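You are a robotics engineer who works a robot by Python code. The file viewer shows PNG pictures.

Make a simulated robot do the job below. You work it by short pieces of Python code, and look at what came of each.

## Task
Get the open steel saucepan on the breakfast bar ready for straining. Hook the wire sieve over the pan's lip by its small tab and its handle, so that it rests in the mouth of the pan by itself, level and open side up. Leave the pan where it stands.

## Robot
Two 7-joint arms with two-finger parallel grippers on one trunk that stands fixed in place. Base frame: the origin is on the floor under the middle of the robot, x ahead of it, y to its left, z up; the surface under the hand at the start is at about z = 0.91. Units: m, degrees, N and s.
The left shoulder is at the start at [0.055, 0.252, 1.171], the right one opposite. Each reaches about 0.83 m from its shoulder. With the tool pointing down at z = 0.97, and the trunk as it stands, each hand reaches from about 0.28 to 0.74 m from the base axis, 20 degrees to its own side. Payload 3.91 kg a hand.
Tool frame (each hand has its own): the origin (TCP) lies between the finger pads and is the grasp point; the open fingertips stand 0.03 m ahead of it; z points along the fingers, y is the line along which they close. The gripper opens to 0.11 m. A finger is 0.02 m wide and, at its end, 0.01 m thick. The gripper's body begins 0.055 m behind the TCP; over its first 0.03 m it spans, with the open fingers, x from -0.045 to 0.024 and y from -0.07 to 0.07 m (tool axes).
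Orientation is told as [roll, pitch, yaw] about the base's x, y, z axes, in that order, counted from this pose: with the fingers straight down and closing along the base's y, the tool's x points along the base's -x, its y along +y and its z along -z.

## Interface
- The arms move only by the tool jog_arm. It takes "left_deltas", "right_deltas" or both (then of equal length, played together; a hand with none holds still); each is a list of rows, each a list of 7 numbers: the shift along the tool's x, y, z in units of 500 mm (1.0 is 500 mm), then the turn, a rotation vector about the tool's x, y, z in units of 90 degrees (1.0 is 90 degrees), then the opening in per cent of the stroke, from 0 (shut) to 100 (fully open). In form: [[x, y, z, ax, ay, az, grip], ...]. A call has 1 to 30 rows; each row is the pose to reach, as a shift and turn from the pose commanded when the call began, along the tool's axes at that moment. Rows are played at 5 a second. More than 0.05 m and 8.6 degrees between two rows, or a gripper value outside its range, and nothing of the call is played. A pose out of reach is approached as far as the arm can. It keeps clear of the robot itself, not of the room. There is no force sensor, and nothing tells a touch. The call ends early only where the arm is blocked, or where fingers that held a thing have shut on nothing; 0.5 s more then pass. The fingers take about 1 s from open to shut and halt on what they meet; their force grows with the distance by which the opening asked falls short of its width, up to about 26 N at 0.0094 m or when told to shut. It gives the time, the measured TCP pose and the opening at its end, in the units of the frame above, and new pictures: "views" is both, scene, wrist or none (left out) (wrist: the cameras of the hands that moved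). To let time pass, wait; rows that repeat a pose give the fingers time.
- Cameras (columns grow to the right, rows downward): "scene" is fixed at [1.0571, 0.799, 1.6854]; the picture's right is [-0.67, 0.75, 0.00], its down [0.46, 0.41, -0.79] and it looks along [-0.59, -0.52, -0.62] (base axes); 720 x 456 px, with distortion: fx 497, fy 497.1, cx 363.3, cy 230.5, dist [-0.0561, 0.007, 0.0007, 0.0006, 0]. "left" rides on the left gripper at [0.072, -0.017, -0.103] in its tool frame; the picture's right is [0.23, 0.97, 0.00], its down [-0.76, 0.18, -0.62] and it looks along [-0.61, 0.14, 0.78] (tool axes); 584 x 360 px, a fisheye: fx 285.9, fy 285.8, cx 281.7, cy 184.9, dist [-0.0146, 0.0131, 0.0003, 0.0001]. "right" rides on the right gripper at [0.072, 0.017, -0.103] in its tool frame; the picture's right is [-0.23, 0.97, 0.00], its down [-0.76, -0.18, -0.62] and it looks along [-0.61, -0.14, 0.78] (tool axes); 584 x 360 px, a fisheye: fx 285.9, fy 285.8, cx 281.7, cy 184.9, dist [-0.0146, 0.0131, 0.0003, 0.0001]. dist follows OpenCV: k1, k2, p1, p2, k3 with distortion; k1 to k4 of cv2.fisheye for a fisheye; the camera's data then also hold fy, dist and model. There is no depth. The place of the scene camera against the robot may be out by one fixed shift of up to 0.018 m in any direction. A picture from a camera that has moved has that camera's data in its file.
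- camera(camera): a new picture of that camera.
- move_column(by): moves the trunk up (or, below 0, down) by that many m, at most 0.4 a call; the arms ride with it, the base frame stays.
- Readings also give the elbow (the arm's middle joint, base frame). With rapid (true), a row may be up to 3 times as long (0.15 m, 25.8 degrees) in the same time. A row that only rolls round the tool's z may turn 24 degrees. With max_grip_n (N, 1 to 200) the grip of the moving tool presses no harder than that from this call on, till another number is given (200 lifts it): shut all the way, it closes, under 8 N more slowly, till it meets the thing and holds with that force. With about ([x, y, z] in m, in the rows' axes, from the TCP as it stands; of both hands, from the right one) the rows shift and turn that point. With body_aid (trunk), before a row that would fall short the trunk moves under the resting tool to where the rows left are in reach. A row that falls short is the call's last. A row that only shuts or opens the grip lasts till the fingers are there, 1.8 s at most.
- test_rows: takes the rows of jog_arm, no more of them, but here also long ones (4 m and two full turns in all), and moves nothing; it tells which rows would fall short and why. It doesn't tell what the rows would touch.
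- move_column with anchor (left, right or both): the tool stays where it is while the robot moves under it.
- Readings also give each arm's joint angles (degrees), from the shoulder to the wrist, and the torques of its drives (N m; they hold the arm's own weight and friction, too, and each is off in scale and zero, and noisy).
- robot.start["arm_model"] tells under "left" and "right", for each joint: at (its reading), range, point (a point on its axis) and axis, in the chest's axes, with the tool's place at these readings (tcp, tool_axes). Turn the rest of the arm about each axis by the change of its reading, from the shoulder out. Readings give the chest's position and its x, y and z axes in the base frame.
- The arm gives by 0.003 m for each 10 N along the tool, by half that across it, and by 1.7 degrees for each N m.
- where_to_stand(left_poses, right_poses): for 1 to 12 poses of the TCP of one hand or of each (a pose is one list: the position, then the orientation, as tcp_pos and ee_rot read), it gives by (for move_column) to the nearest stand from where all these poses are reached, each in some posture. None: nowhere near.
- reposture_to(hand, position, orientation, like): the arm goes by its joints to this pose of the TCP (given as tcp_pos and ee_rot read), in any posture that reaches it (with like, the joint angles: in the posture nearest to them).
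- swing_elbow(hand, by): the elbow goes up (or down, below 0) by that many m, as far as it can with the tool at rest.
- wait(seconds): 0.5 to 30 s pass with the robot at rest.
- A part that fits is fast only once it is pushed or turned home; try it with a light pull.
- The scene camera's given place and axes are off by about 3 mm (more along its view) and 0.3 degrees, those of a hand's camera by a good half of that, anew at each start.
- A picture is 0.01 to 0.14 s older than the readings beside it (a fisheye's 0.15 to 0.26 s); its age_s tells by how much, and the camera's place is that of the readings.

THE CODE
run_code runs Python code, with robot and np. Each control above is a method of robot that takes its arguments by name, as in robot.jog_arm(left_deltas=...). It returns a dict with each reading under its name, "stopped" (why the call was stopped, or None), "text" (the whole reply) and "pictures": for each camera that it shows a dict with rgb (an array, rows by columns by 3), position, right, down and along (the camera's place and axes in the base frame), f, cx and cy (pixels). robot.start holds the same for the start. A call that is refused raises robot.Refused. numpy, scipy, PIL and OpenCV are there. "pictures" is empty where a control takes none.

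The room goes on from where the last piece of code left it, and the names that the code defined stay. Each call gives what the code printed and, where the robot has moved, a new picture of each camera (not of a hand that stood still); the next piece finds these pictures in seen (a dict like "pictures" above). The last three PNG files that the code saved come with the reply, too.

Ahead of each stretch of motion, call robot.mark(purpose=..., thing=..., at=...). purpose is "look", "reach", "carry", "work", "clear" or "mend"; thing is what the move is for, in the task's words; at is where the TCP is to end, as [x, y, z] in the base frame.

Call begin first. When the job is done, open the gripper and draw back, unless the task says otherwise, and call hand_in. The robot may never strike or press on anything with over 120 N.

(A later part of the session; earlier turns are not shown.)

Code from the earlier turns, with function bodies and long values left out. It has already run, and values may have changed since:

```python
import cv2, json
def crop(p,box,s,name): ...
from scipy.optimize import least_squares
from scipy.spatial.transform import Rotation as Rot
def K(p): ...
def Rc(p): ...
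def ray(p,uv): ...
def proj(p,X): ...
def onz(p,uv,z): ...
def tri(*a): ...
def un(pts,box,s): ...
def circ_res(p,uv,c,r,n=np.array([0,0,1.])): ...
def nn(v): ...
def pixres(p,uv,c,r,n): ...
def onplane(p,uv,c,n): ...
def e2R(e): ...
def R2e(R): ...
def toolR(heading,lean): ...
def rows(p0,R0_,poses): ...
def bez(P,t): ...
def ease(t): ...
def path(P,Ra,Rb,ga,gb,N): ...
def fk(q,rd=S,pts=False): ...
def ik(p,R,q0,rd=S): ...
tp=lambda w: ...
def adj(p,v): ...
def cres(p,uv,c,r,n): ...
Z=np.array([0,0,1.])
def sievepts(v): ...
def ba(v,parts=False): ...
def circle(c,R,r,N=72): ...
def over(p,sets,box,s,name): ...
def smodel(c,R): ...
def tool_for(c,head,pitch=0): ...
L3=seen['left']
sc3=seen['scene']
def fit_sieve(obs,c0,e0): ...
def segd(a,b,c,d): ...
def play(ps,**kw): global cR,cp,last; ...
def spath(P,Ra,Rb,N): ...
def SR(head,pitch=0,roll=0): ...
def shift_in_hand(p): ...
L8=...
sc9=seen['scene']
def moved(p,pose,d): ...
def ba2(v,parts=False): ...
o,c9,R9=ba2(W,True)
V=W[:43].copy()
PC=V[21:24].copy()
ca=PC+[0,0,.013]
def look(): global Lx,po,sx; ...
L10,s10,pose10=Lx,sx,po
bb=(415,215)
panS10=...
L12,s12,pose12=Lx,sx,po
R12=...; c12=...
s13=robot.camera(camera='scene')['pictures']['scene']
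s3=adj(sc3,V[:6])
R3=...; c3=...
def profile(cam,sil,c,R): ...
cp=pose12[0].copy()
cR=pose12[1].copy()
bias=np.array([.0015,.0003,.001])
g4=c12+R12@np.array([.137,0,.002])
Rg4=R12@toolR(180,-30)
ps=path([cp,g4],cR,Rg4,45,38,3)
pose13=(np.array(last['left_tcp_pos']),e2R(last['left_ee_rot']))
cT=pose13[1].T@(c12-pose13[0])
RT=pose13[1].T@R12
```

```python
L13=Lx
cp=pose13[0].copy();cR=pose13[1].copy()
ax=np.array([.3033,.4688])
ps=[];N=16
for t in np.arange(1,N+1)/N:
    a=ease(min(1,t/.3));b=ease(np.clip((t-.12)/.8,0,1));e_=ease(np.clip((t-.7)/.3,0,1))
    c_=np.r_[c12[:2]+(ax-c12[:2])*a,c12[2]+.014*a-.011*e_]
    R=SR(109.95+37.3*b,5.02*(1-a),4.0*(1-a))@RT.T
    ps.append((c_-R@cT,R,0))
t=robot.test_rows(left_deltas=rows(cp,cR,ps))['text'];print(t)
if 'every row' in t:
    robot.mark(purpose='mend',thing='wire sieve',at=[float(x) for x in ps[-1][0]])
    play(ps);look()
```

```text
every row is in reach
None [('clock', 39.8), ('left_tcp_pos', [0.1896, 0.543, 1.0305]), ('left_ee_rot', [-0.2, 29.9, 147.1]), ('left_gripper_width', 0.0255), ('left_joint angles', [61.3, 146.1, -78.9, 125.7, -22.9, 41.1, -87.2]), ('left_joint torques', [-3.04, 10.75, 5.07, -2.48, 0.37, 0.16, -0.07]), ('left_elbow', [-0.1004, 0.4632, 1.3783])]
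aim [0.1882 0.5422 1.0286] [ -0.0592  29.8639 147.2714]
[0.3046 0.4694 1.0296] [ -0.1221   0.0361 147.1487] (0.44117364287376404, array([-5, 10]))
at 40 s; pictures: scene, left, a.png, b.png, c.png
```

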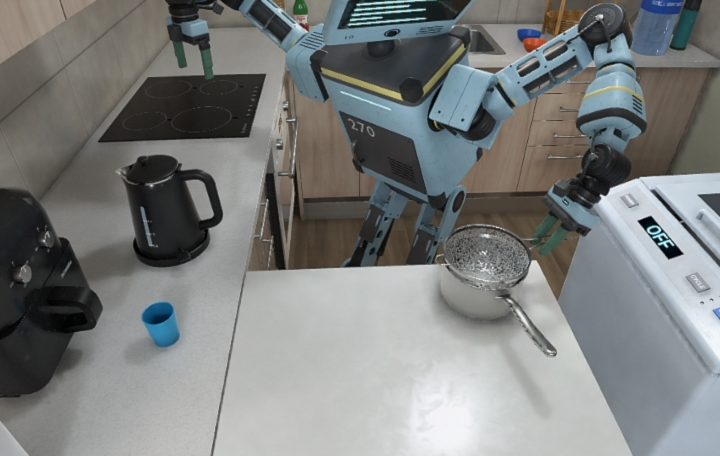

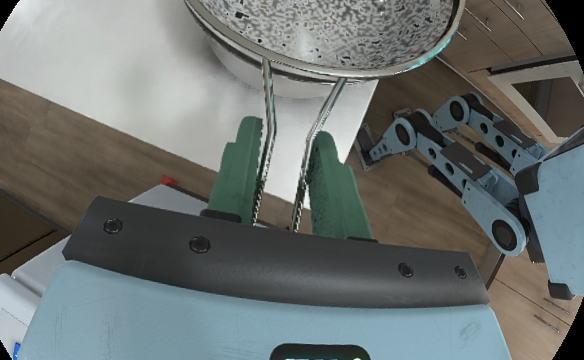

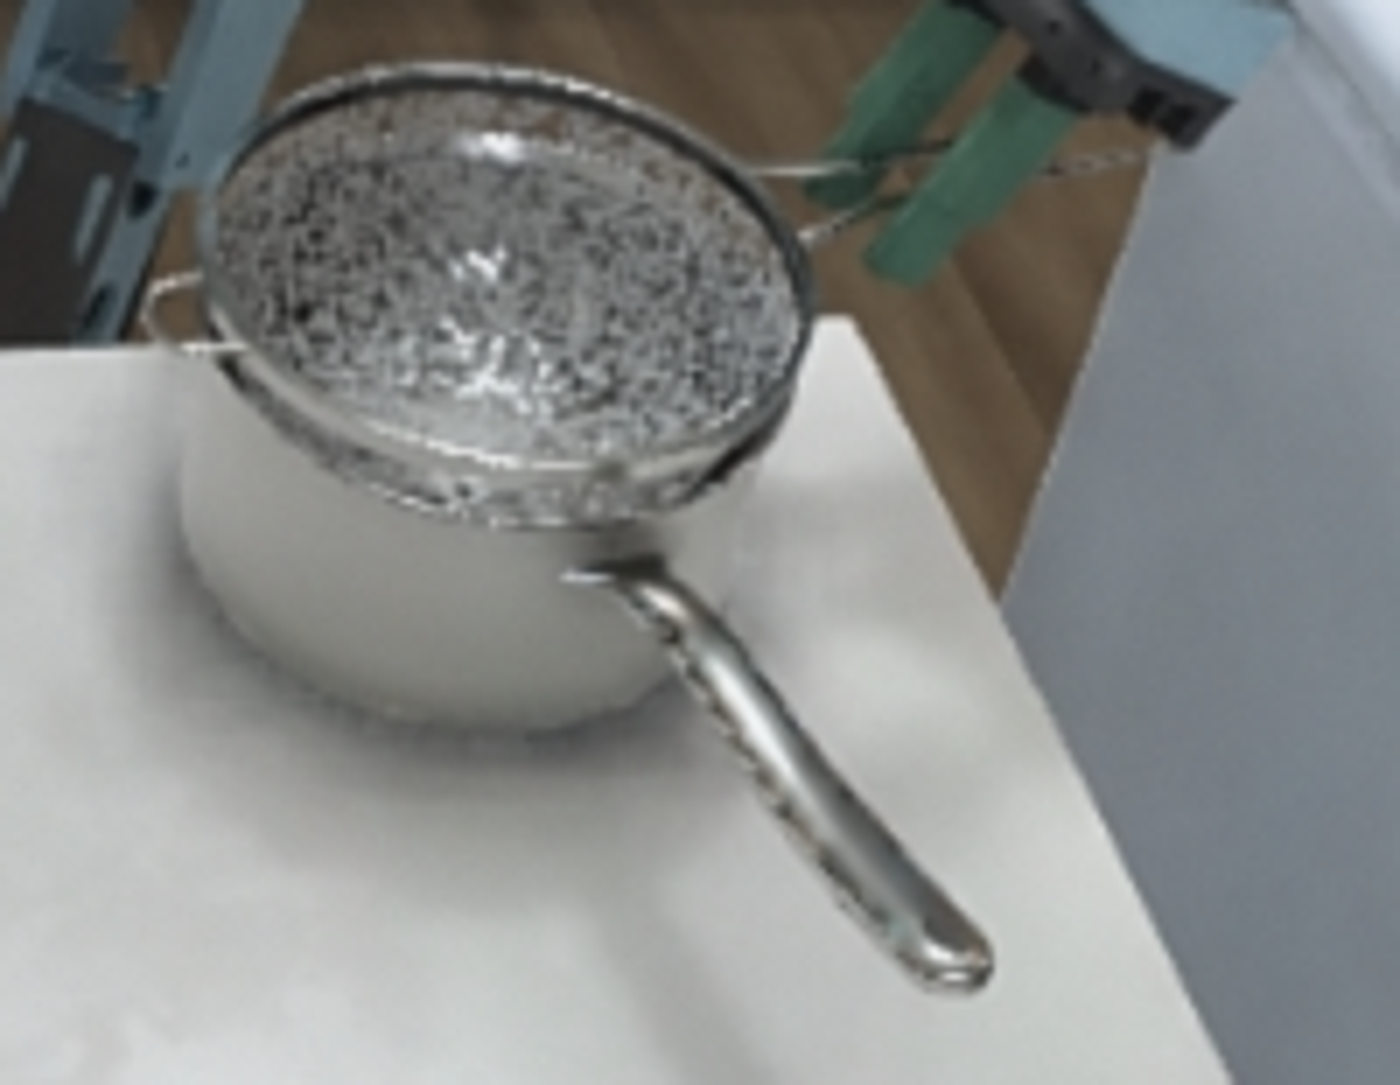

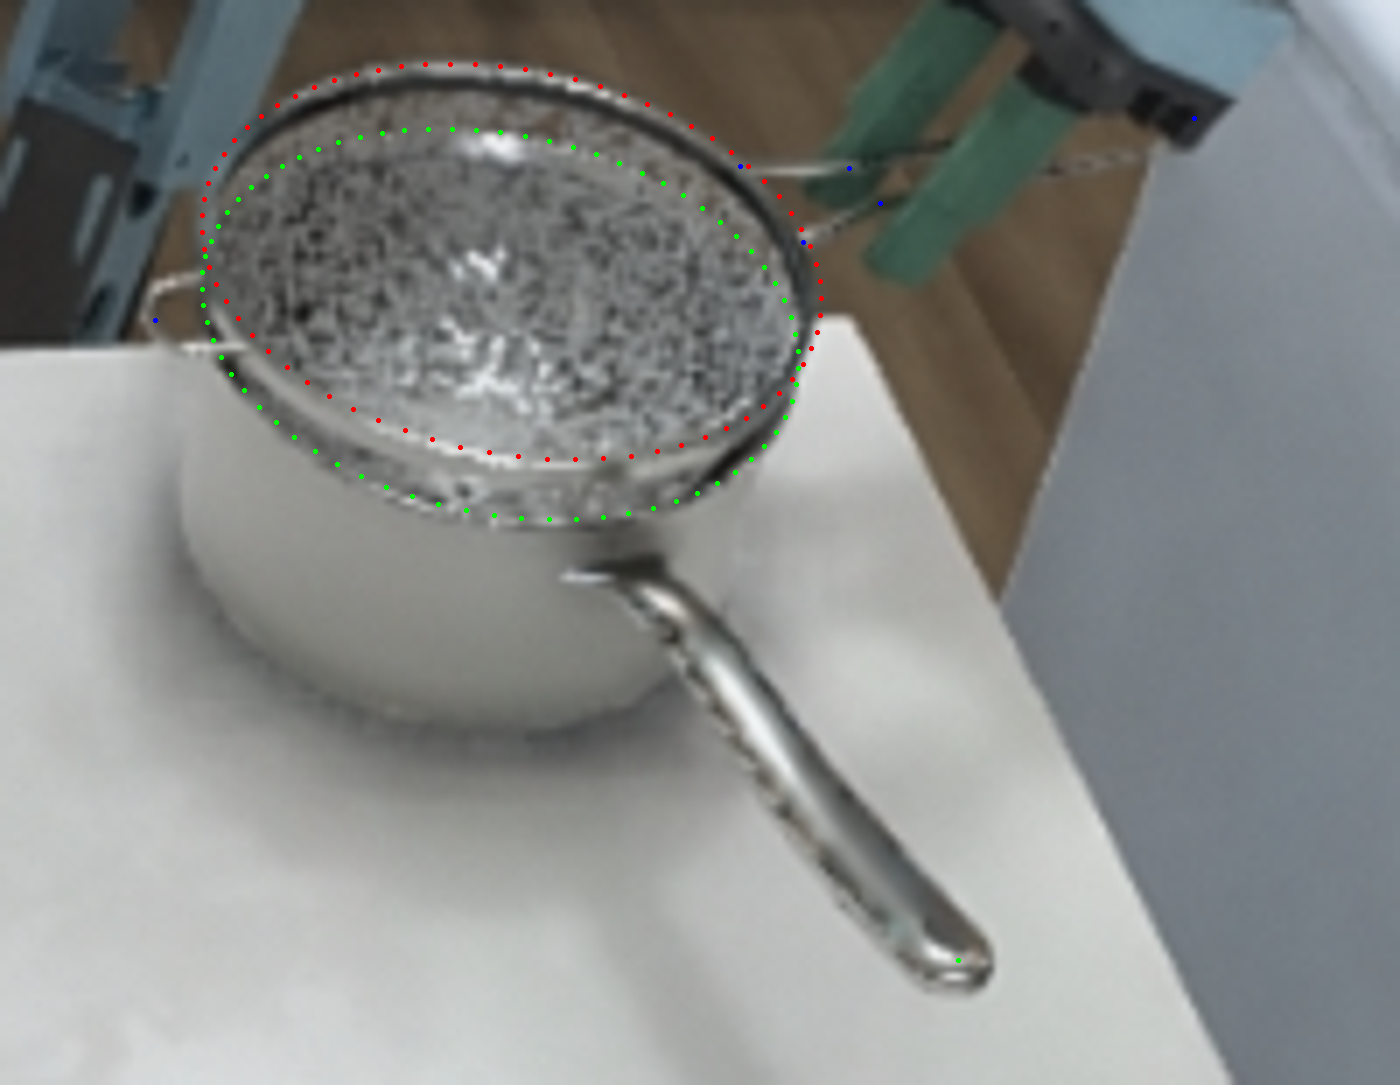

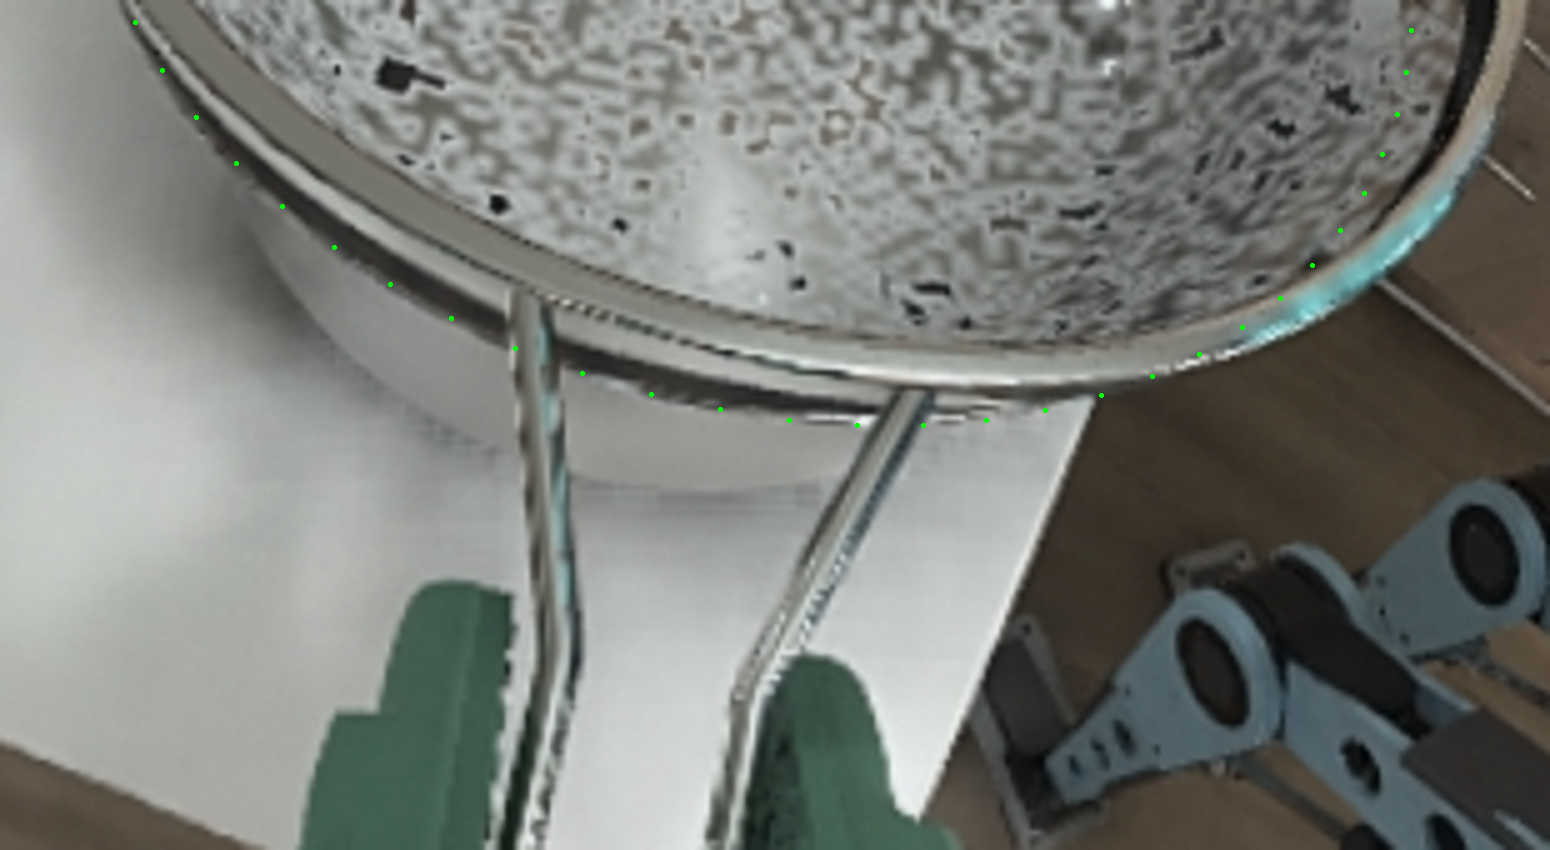

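```python
L14,s14,pose14=Lx,sx,po
cp=po[0].copy();cR=po[1].copy()
ps=path([cp,cp+[-.0018,.0002,-.009]],cR,cR,0,0,4)
robot.mark(purpose='carry',thing='wire sieve',at=[float(x) for x in ps[-1][0]])
play(ps);look()
def inhand(a,b):
    g=lambda p:cv2.cvtColor(p['rgb'],cv2.COLOR_RGB2GRAY)
    P=un([(400,75),(500,203),(930,300),(1080,213),(1282,127),(1342,98)],(160,0),5).astype(np.float32).reshape(-1,1,2)
    Q_,st,_=cv2.calcOpticalFlowPyrLK(g(a),g(b),P,None,winSize=(15,15),maxLevel=1)
    return np.round((Q_-P).reshape(-1,2),1).tolist()
print(inhand(L14,Lx))
```

```text
None [('clock', 40.8), ('left_tcp_pos', [0.1873, 0.5421, 1.0236]), ('left_ee_rot', [-0.1, 30.6, 147.4]), ('left_gripper_width', 0.0258), ('left_joint angles', [62.1, 145.2, -80.5, 125.7, -23.2, 40.1, -88.0]), ('left_joint torques', [-3.98, 10.67, 3.73, -1.59, -0.4, 0.43, -0.18]), ('left_elbow', [-0.1045, 0.4672, 1.3744])]
aim [0.1878 0.5432 1.0215] [ -0.2  29.9 147.1]
[0.3026 0.469  1.0244] [ -0.0354   0.7361 147.3989] (0.4128355085849762, array([ 1, -3]))
[[-0.5, -1.399999976158142], [-0.5, -1.2000000476837158], [0.0, -1.7999999523162842], [0.20000000298023224, -2.0999999046325684], [0.4000000059604645, -2.200000047683716], [0.4000000059604645, -2.200000047683716]]
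at 41 s; pictures: scene, left, a.png, b.png, c.png
```

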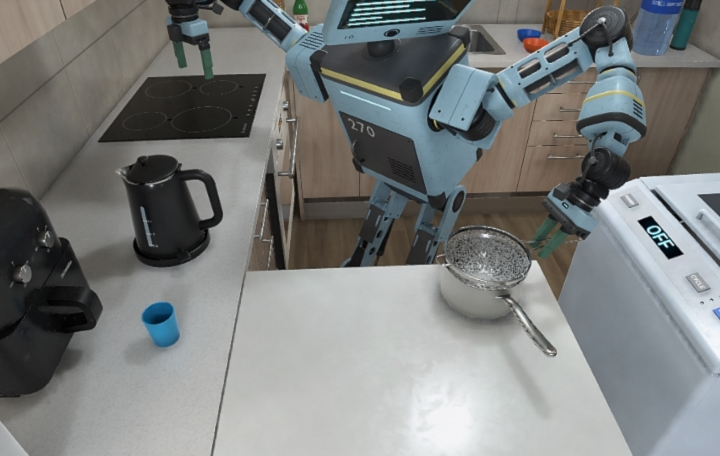

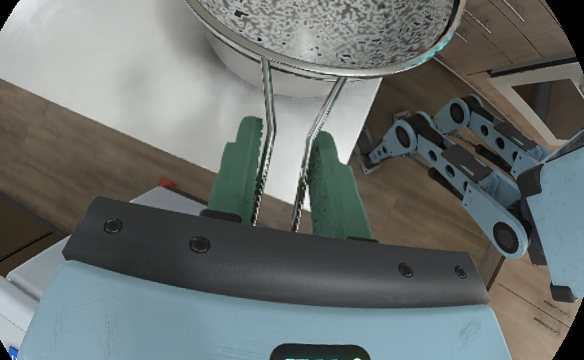

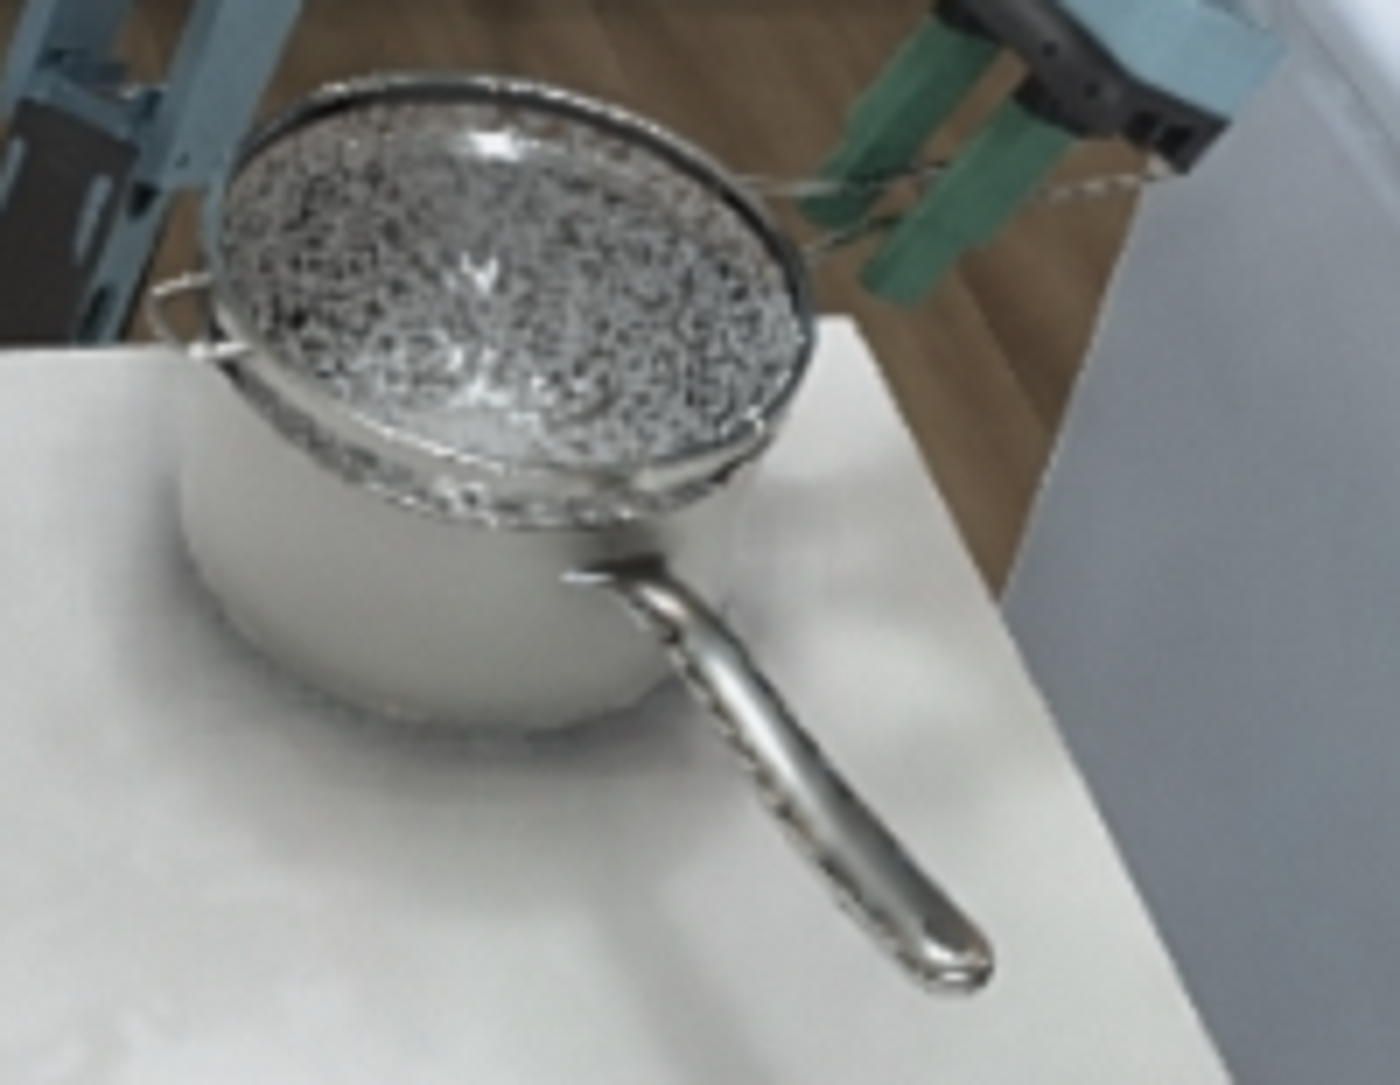

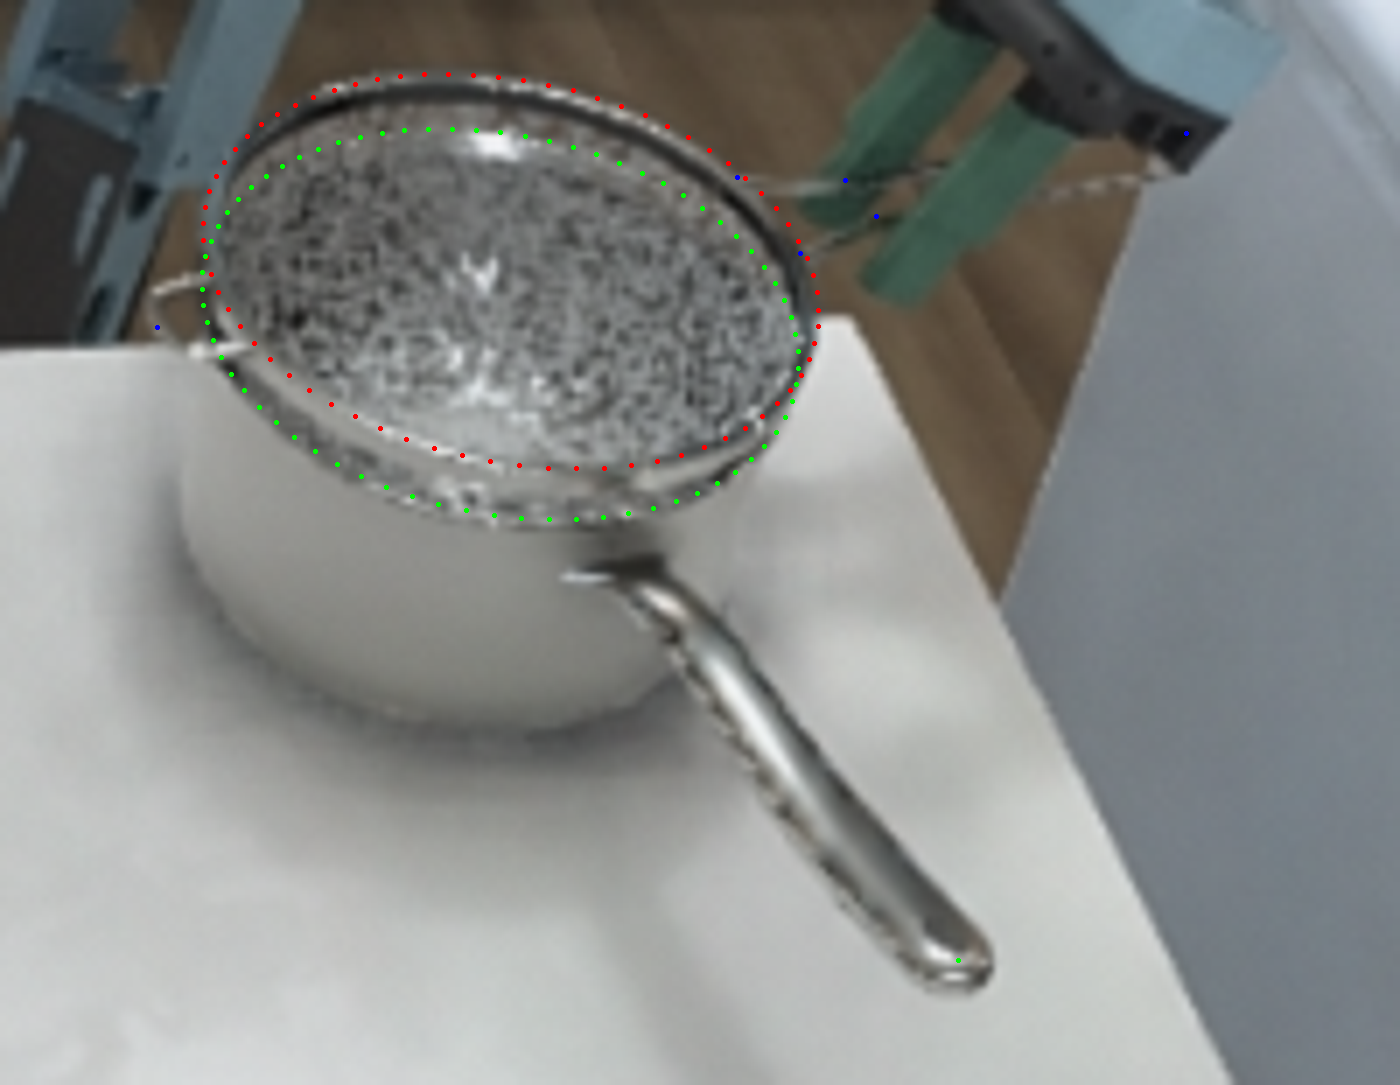

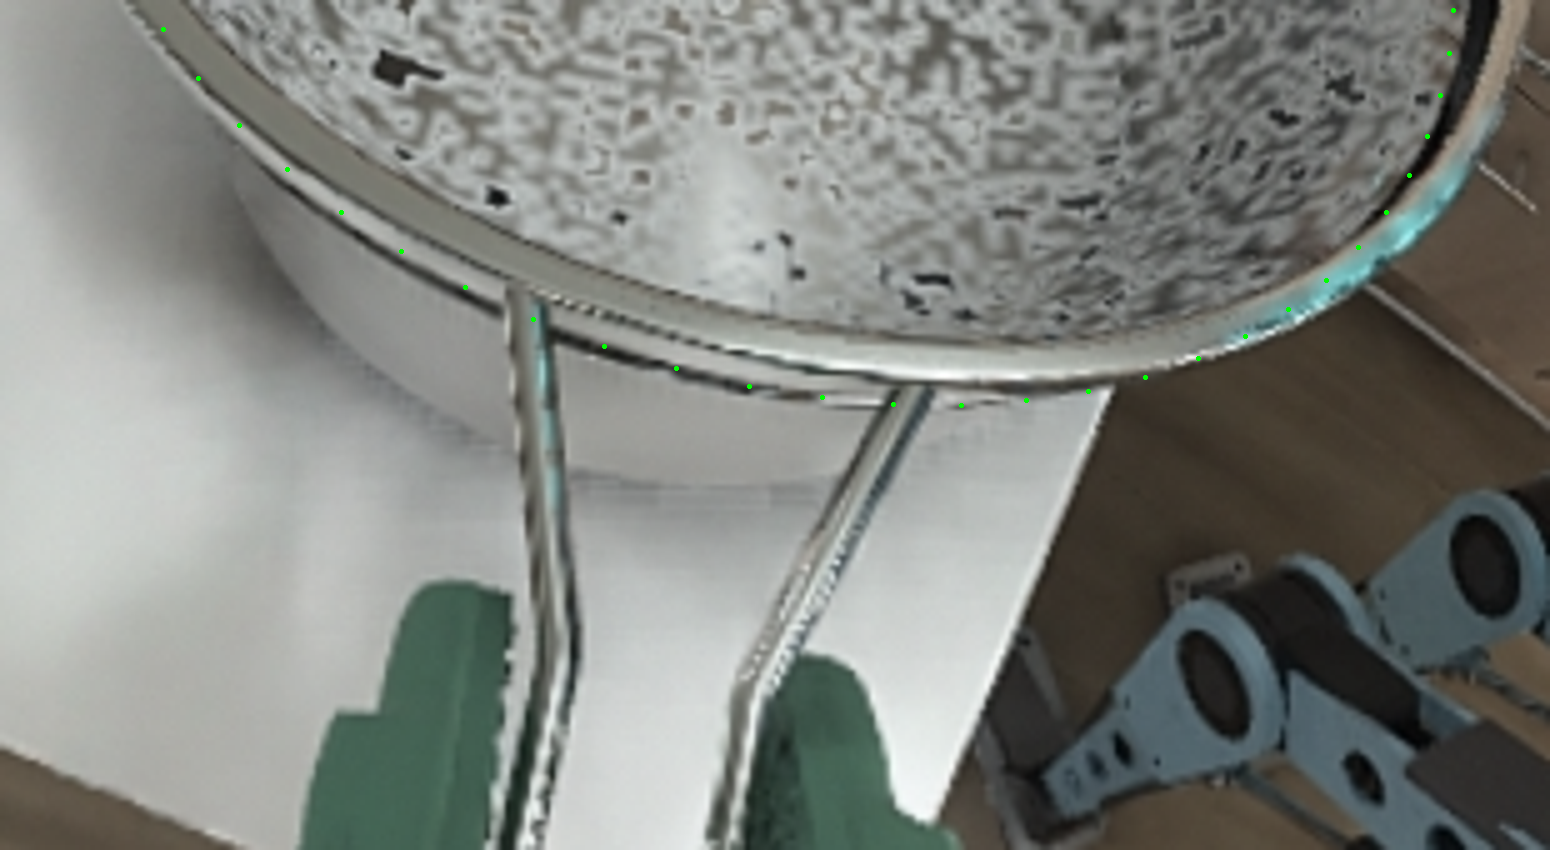

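```python
L15,s15,pose15=Lx,sx,po
c15,R15=fit_sieve([(adj(s15,V[:6]),'rim',un([(204,235),(228,165),(290,108),(360,78),(440,72),(550,87),(650,122),(735,178),(800,255),(819,320),(790,400),(720,450),(640,470),(540,473),(440,452),(350,418),(280,370),(222,300)],bb,7),1),
 (adj(s15,V[:6]),[0,1,2,3,5],un([(740,182),(803,258),(845,187),(875,224),(160,326)],bb,7),.7),
 (adj(L15,V[6:12]),'rim',un([(135,3),(220,103),(350,198),(500,277),(650,335),(800,370),(1000,386),(1150,373),(1330,310),(1460,198),(1527,30)],(160,0),5),1.5),
 (adj(L15,V[6:12]),[0,1,2,3],un([(916,386),(524,288),(746,690),(560,655)],(160,0),5),1.5)],ca,[0,0,147])
panL15=un([(200,95),(300,193),(400,260),(490,306),(600,351),(700,381),(800,401),(960,408),(1040,400)],(160,0),5)
f=least_squares(lambda v:np.r_[cres(adj(L15,V[6:12]),panL15,v,V[24],Z)/1.5,cres(adj(s10,V[:6]),panS10,v,V[24],Z)],PC,x_scale=.01);print(f.x,np.round(f.fun,1))
print('offset in sieve axes',SR(147).T@(c15-f.x))
```

```text
sieve [0.3029 0.4705 1.0234] [  0.1683   1.5888 147.3413] [ 0.5  0.   0.6  1.4  1.   0.5  0.2 -0.3 -0.5 -0.4 -0.2  0.  -0.1  0.1
 -0.1  0.4  0.4  0.5  0.   0.8  0.1  0.9  0.6  0.6  0.8  0.4  0.3  0.5
 -0.6  0.4  0.3  0.3  0.7  0.5  0.2  0.2 -0.1 -0.6 -1.8  0.2 -0.   0.1
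  0.5  0.6  0.3 -0.1 -0.4]
[0.3024 0.4697 1.0023] [ 0.2  0.3  0.  -0.2 -0.1  0.1  0.2  0.  -0.1  0.2  0.6  0.5  0.5  0.5
  0.2 -0.2 -0.6  1.   0.5  0.5  0.3]
offset in sieve axes [ 0.     -0.0009  0.0211]
at 41 s; pictures: none, as the robot has not moved
```

```python
piv=c15-[0,0,.02]
dR=Rot.from_matrix(SR(147.3,-.8,-.2)@R15.T).as_rotvec()
ps=[]
for t in np.arange(1,5)/4:
    Q_=Rot.from_rotvec(dR*ease(t)).as_matrix()
    ps.append((piv+Q_@(cp-piv)+np.array([0,0,.0015])*ease(t),Q_@cR,0))
robot.mark(purpose='carry',thing='wire sieve',at=[float(x) for x in ps[-1][0]])
play(ps)
robot.mark(purpose='clear',thing='wire sieve',at=[float(x) for x in cp])
play([(cp,cR,45)])
look()
```

```text
None [('clock', 41.9), ('left_tcp_pos', [0.1865, 0.5429, 1.0287]), ('left_ee_rot', [-0.7, 27.7, 147.2]), ('left_gripper_width', 0.0259), ('left_joint angles', [59.2, 146.7, -78.0, 126.6, -24.1, 39.7, -86.0]), ('left_joint torques', [-2.13, 11.8, 4.43, -1.93, 0.19, 0.56, -0.22]), ('left_elbow', [-0.0938, 0.4575, 1.3865])]
aim [0.1885 0.5427 1.0287] [ -0.6039  27.5091 146.8672]
None [('clock', 42.6), ('left_tcp_pos', [0.1862, 0.5426, 1.0288]), ('left_ee_rot', [-0.7, 27.7, 147.2]), ('left_gripper_width', 0.0499), ('left_joint angles', [59.2, 146.7, -78.0, 126.7, -24.1, 39.6, -86.0]), ('left_joint torques', [-2.92, 10.84, 4.87, -2.7, 0.33, 0.05, 0.03]), ('left_elbow', [-0.0938, 0.4575, 1.3865])]
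aim [0.1885 0.5427 1.0287] [ -0.6039  27.5091 146.8672]
[0.3015 0.4697 1.0227] [ -0.567   -2.1626 147.4978] (0.3685770332813263, array([-2,  4]))
at 43 s; pictures: scene, left, a.png, b.png, c.png
```

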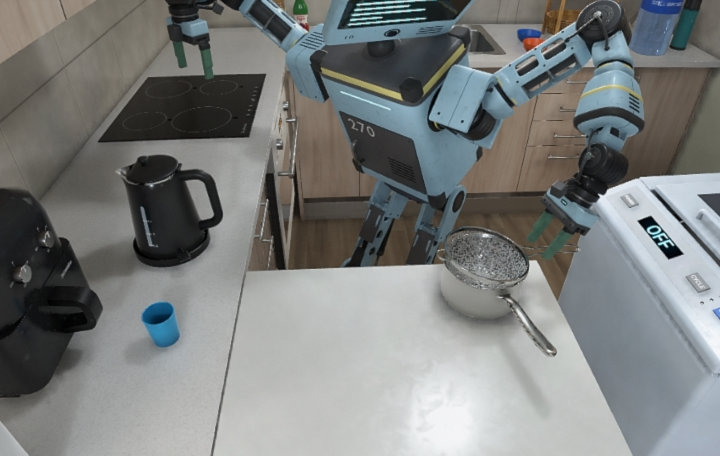

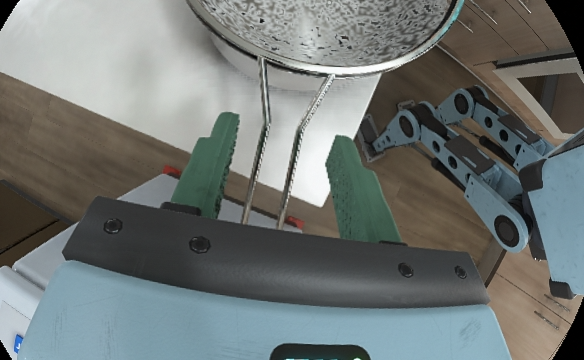

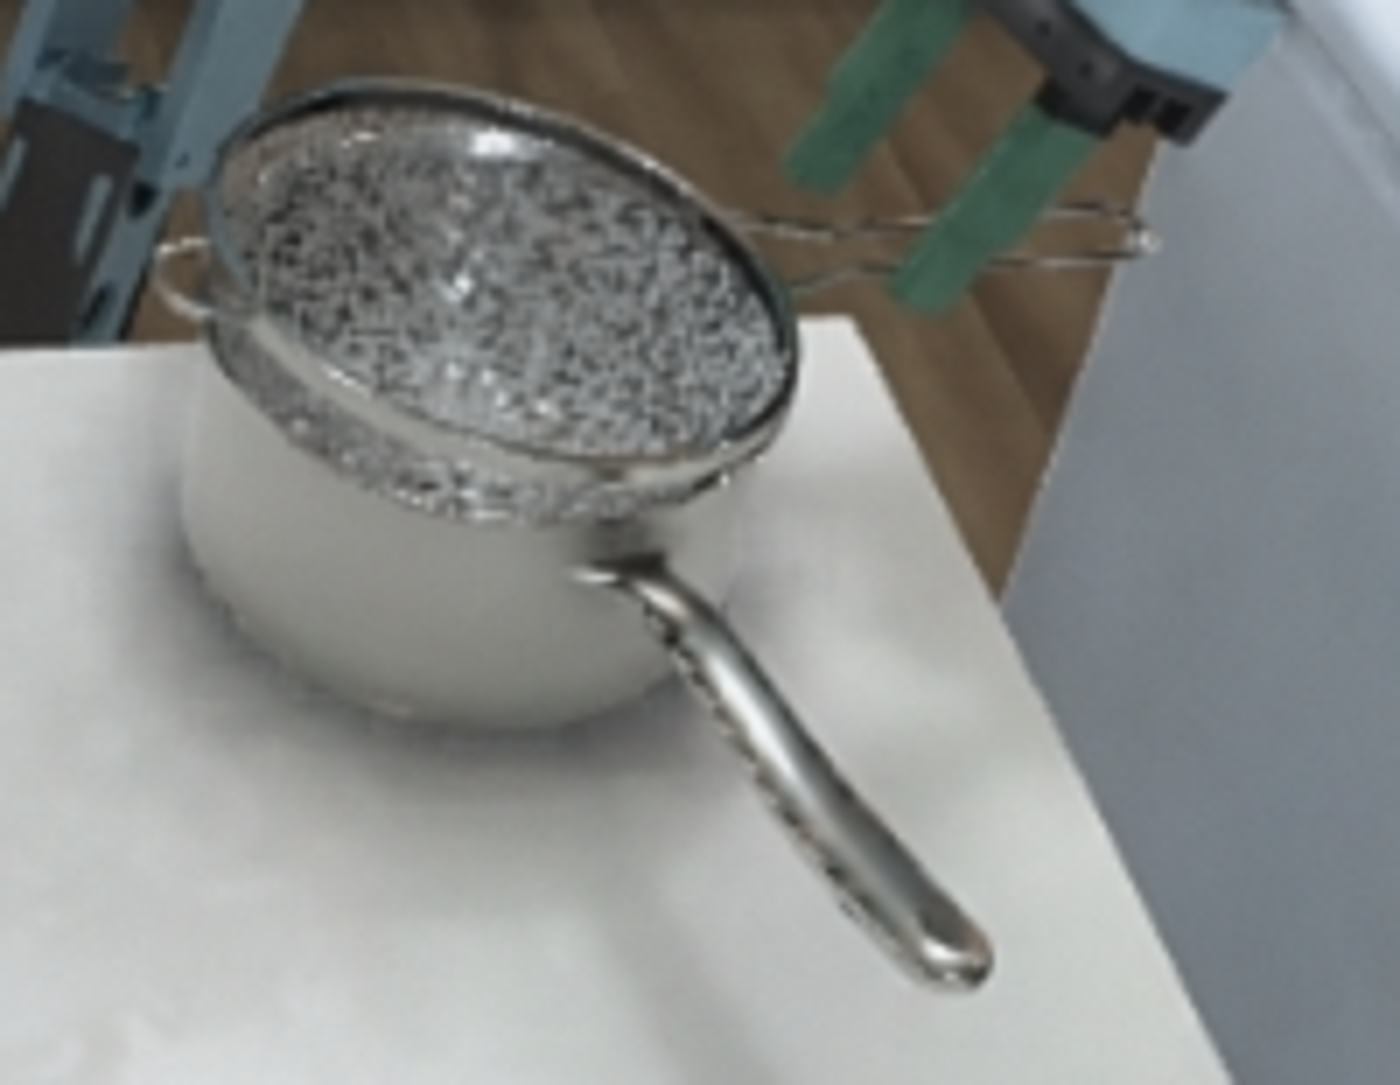

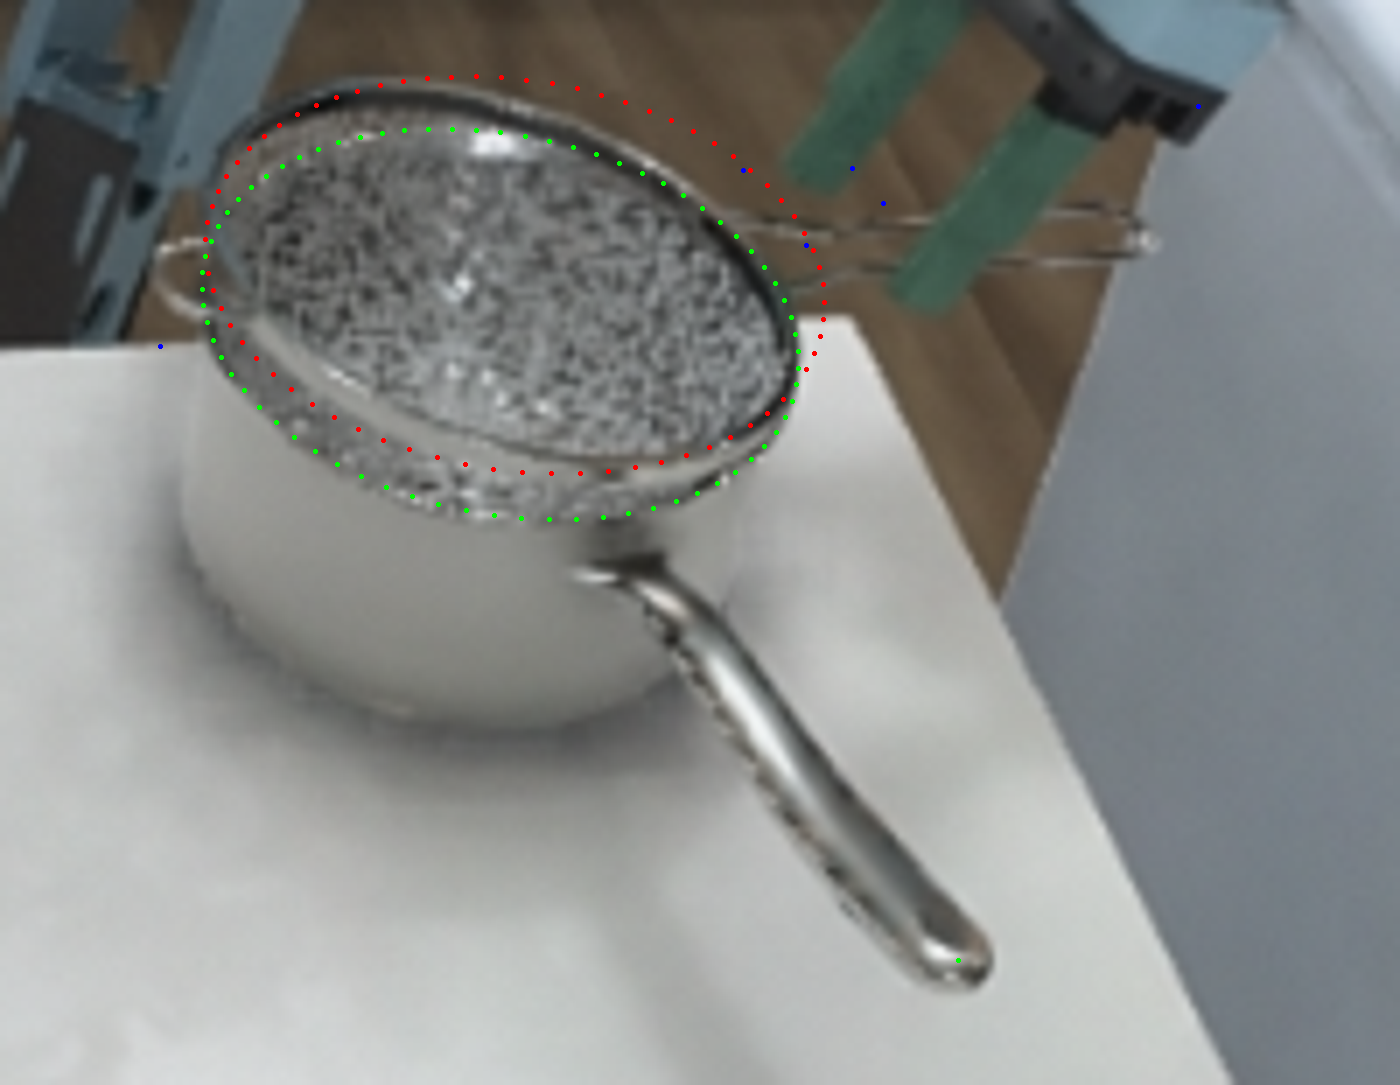

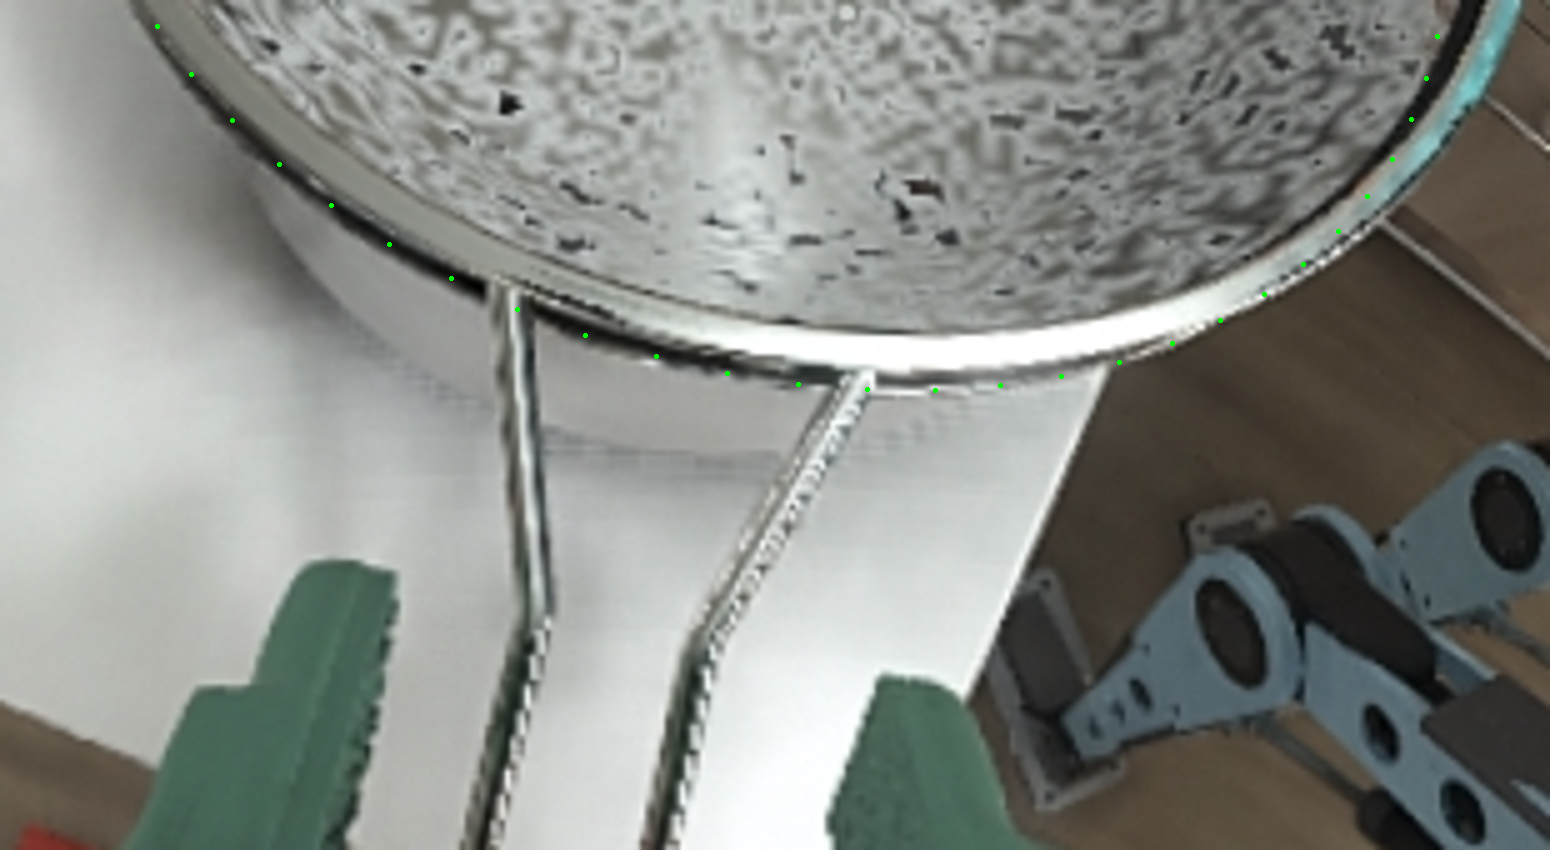

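```python
L16,s16,pose16=Lx,sx,po
c16,R16=fit_sieve([(adj(s16,V[:6]),'rim',un([(208,215),(225,148),(285,100),(370,76),(450,85),(550,112),(650,158),(730,220),(783,285),(801,350),(780,412),(720,448),(630,463),(540,457),(440,428),(350,386),(280,335),(228,275)],bb,7),1),
 (adj(s16,V[:6]),[0,1,2,3,4,5],un([(722,215),(788,296),(828,233),(860,272),(1146,232),(168,292)],bb,7),.7),
 (adj(L16,V[6:12]),'rim',un([(150,3),(230,100),(350,198),(500,279),(650,332),(800,363),(950,372),(1100,354),(1280,287),(1430,168),(1520,20)],(160,0),5),1.5),
 (adj(L16,V[6:12]),[0,1,2,3],un([(858,373),(507,285),(700,648),(535,620)],(160,0),5),1.5)],ca,[0,9,147])
panL16=un([(133,10),(190,90),(300,196),(400,262),(480,303),(600,348),(700,374),(800,389),(940,396),(1080,377),(1200,336)],(160,0),5)
panS16=un([(207,325),(245,400),(330,465),(420,503),(540,524),(640,514),(720,483),(770,440),(400,126),(490,129)],bb,7)
f=least_squares(lambda v:np.r_[cres(adj(L16,V[6:12]),panL16,v,V[24],Z)/1.5,cres(adj(s16,V[:6]),panS16,v,V[24],Z)],PC,x_scale=.01);print(f.x,np.round(f.fun,1))
print('offset in sieve axes',SR(147).T@(c16-f.x));PC16=f.x
crop(np.hstack([s15['rgb'][215:370,425:575],s16['rgb'][215:370,425:575]]),(0,0,300,155),6,'a.png')
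```

```text
sieve [0.3038 0.4688 1.0234] [ -0.0915   9.34   146.8974] [ 0.1 -0.2  0.1  1.1  0.4  0.  -0.1 -0.5 -0.4 -0.5 -0.2 -0.6 -0.6 -0.3
 -0.3  0.   0.2  0.5  0.3  0.5 -0.6 -0.5 -0.2 -0.1 -0.7 -0.7  0.6 -0.4
 -1.1 -1.3 -1.1 -0.6 -0.3 -0.3 -0.4 -0.3 -0.1 -0.3 -0.6 -0.3  0.4  0.4
 -0.2  0.4  0.4  0.1 -1.1  0.2 -2.1]
[0.302  0.4698 1.0028] [ 0.5  0.3  0.2  0.1  0.  -0.1 -0.2 -0.3  0.1  0.2  0.4  0.4  0.9  0.5
  0.4  0.4 -0.  -0.3 -0.6  1.   0.6]
offset in sieve axes [-0.0021 -0.0001  0.0206]
at 43 s; pictures: a.png
```

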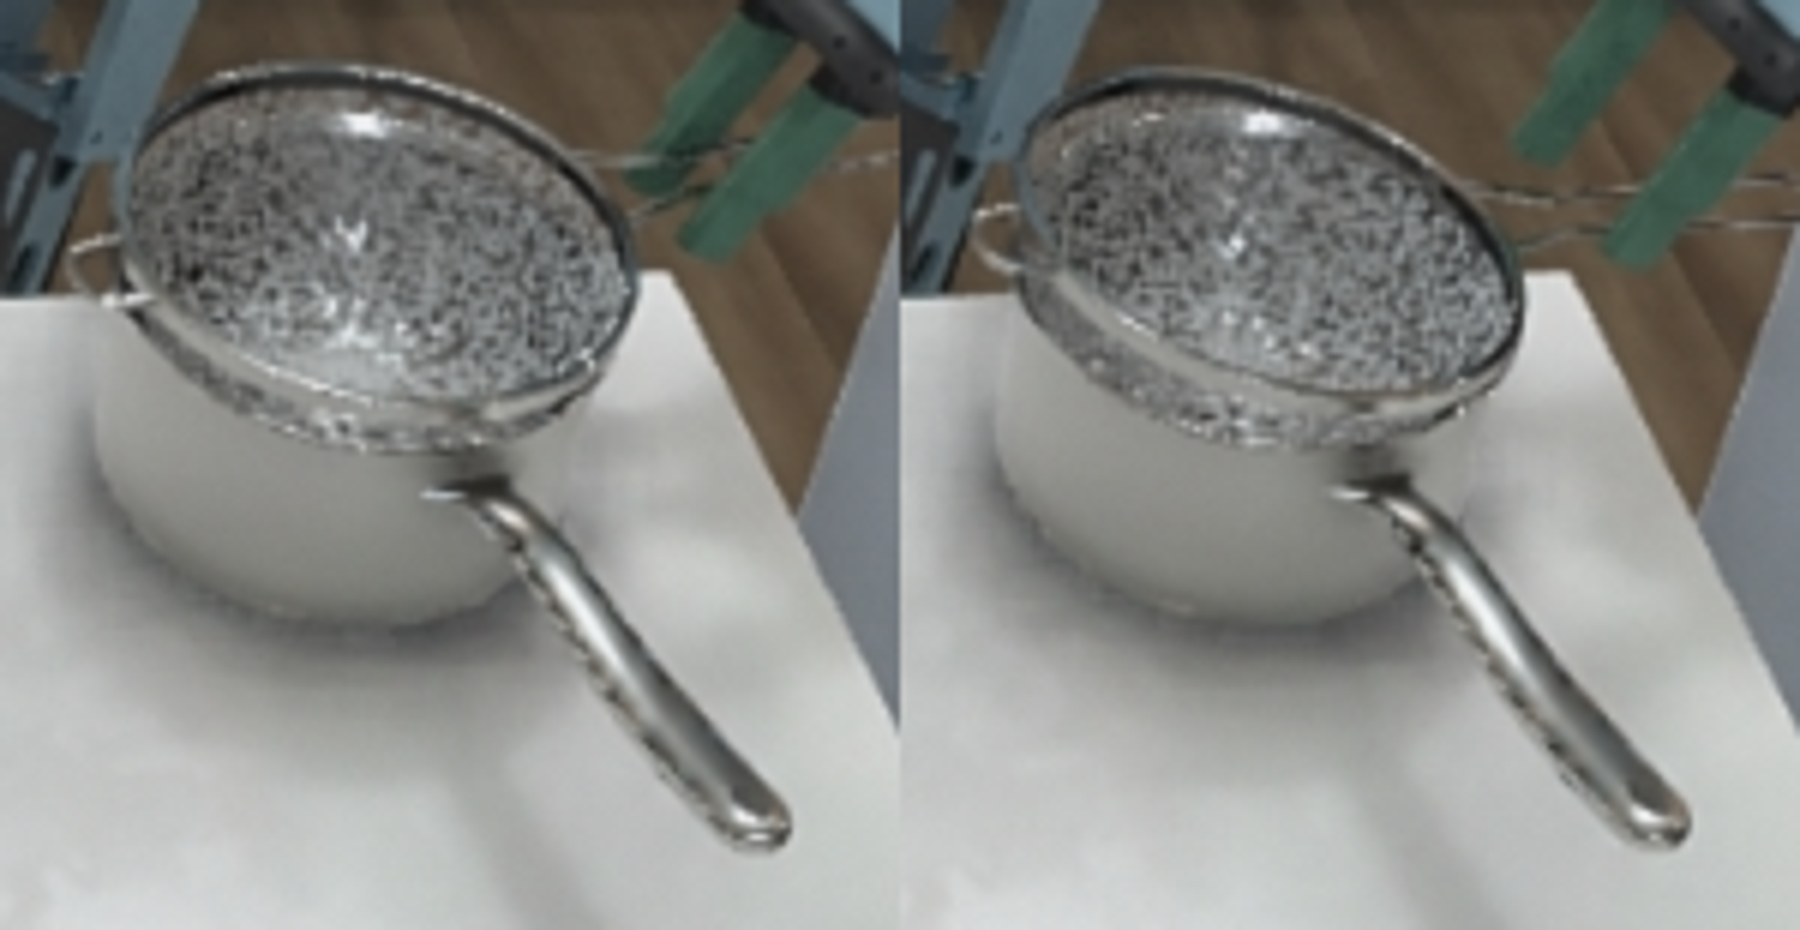

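```python
cp=pose16[0].copy();cR=pose16[1].copy()
axp=np.array([.3028,.4693,0])
g5=c16+R16@np.array([.141,0,.007]);Rg5=toolR(147+180,-33)
ps=path([cp,g5],cR,Rg5,45,31,5)
def turn(p,R,deg,g,N):
    return [(axp+SR(deg*ease(t))@(p-axp),SR(deg*ease(t))@R,g) for t in np.arange(1,N+1)/N]
ps+=turn(g5,Rg5,-12,31,6)
t=robot.test_rows(left_deltas=rows(cp,cR,ps))['text'];print(t)
def look2(c,R):
    global po,Lx,sx
    po=(np.array(last['left_tcp_pos']),e2R(last['left_ee_rot']))
    Lx=robot.camera(camera='left')['pictures']['left'];sx=robot.camera(camera='scene')['pictures']['scene']
    m=smodel(c,R)+[(circle(PC,np.eye(3),V[24]),'lime'),(V[None,25:28],'lime')]
    crop(sx,(415,215,615,370),7,'a.png')
    over(adj(sx,V[:6]),m,(415,215,615,370),7,'b.png')
    over(adj(Lx,V[6:12]),m[2:],(160,0,470,170),5,'c.png')
if 'every row' in t:
    robot.mark(purpose='mend',thing='wire sieve',at=[float(x) for x in ps[-1][0]])
    play(ps);look2(c16,SR(136.5,9.3))
```

```text
every row is in reach
None [('clock', 45.2), ('left_tcp_pos', [0.2059, 0.5681, 1.0074]), ('left_ee_rot', [0.4, 33.0, 135.2]), ('left_gripper_width', 0.0334), ('left_joint angles', [65.5, 135.5, -80.2, 114.4, -25.4, 51.0, -96.4]), ('left_joint torques', [-2.01, 11.82, 5.69, -2.46, 0.42, -0.13, -0.02]), ('left_elbow', [-0.0883, 0.5062, 1.3363])]
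aim [0.2047 0.5679 1.0074] [  0.  33. 135.]
at 45 s; pictures: scene, left, a.png, b.png, c.png
```

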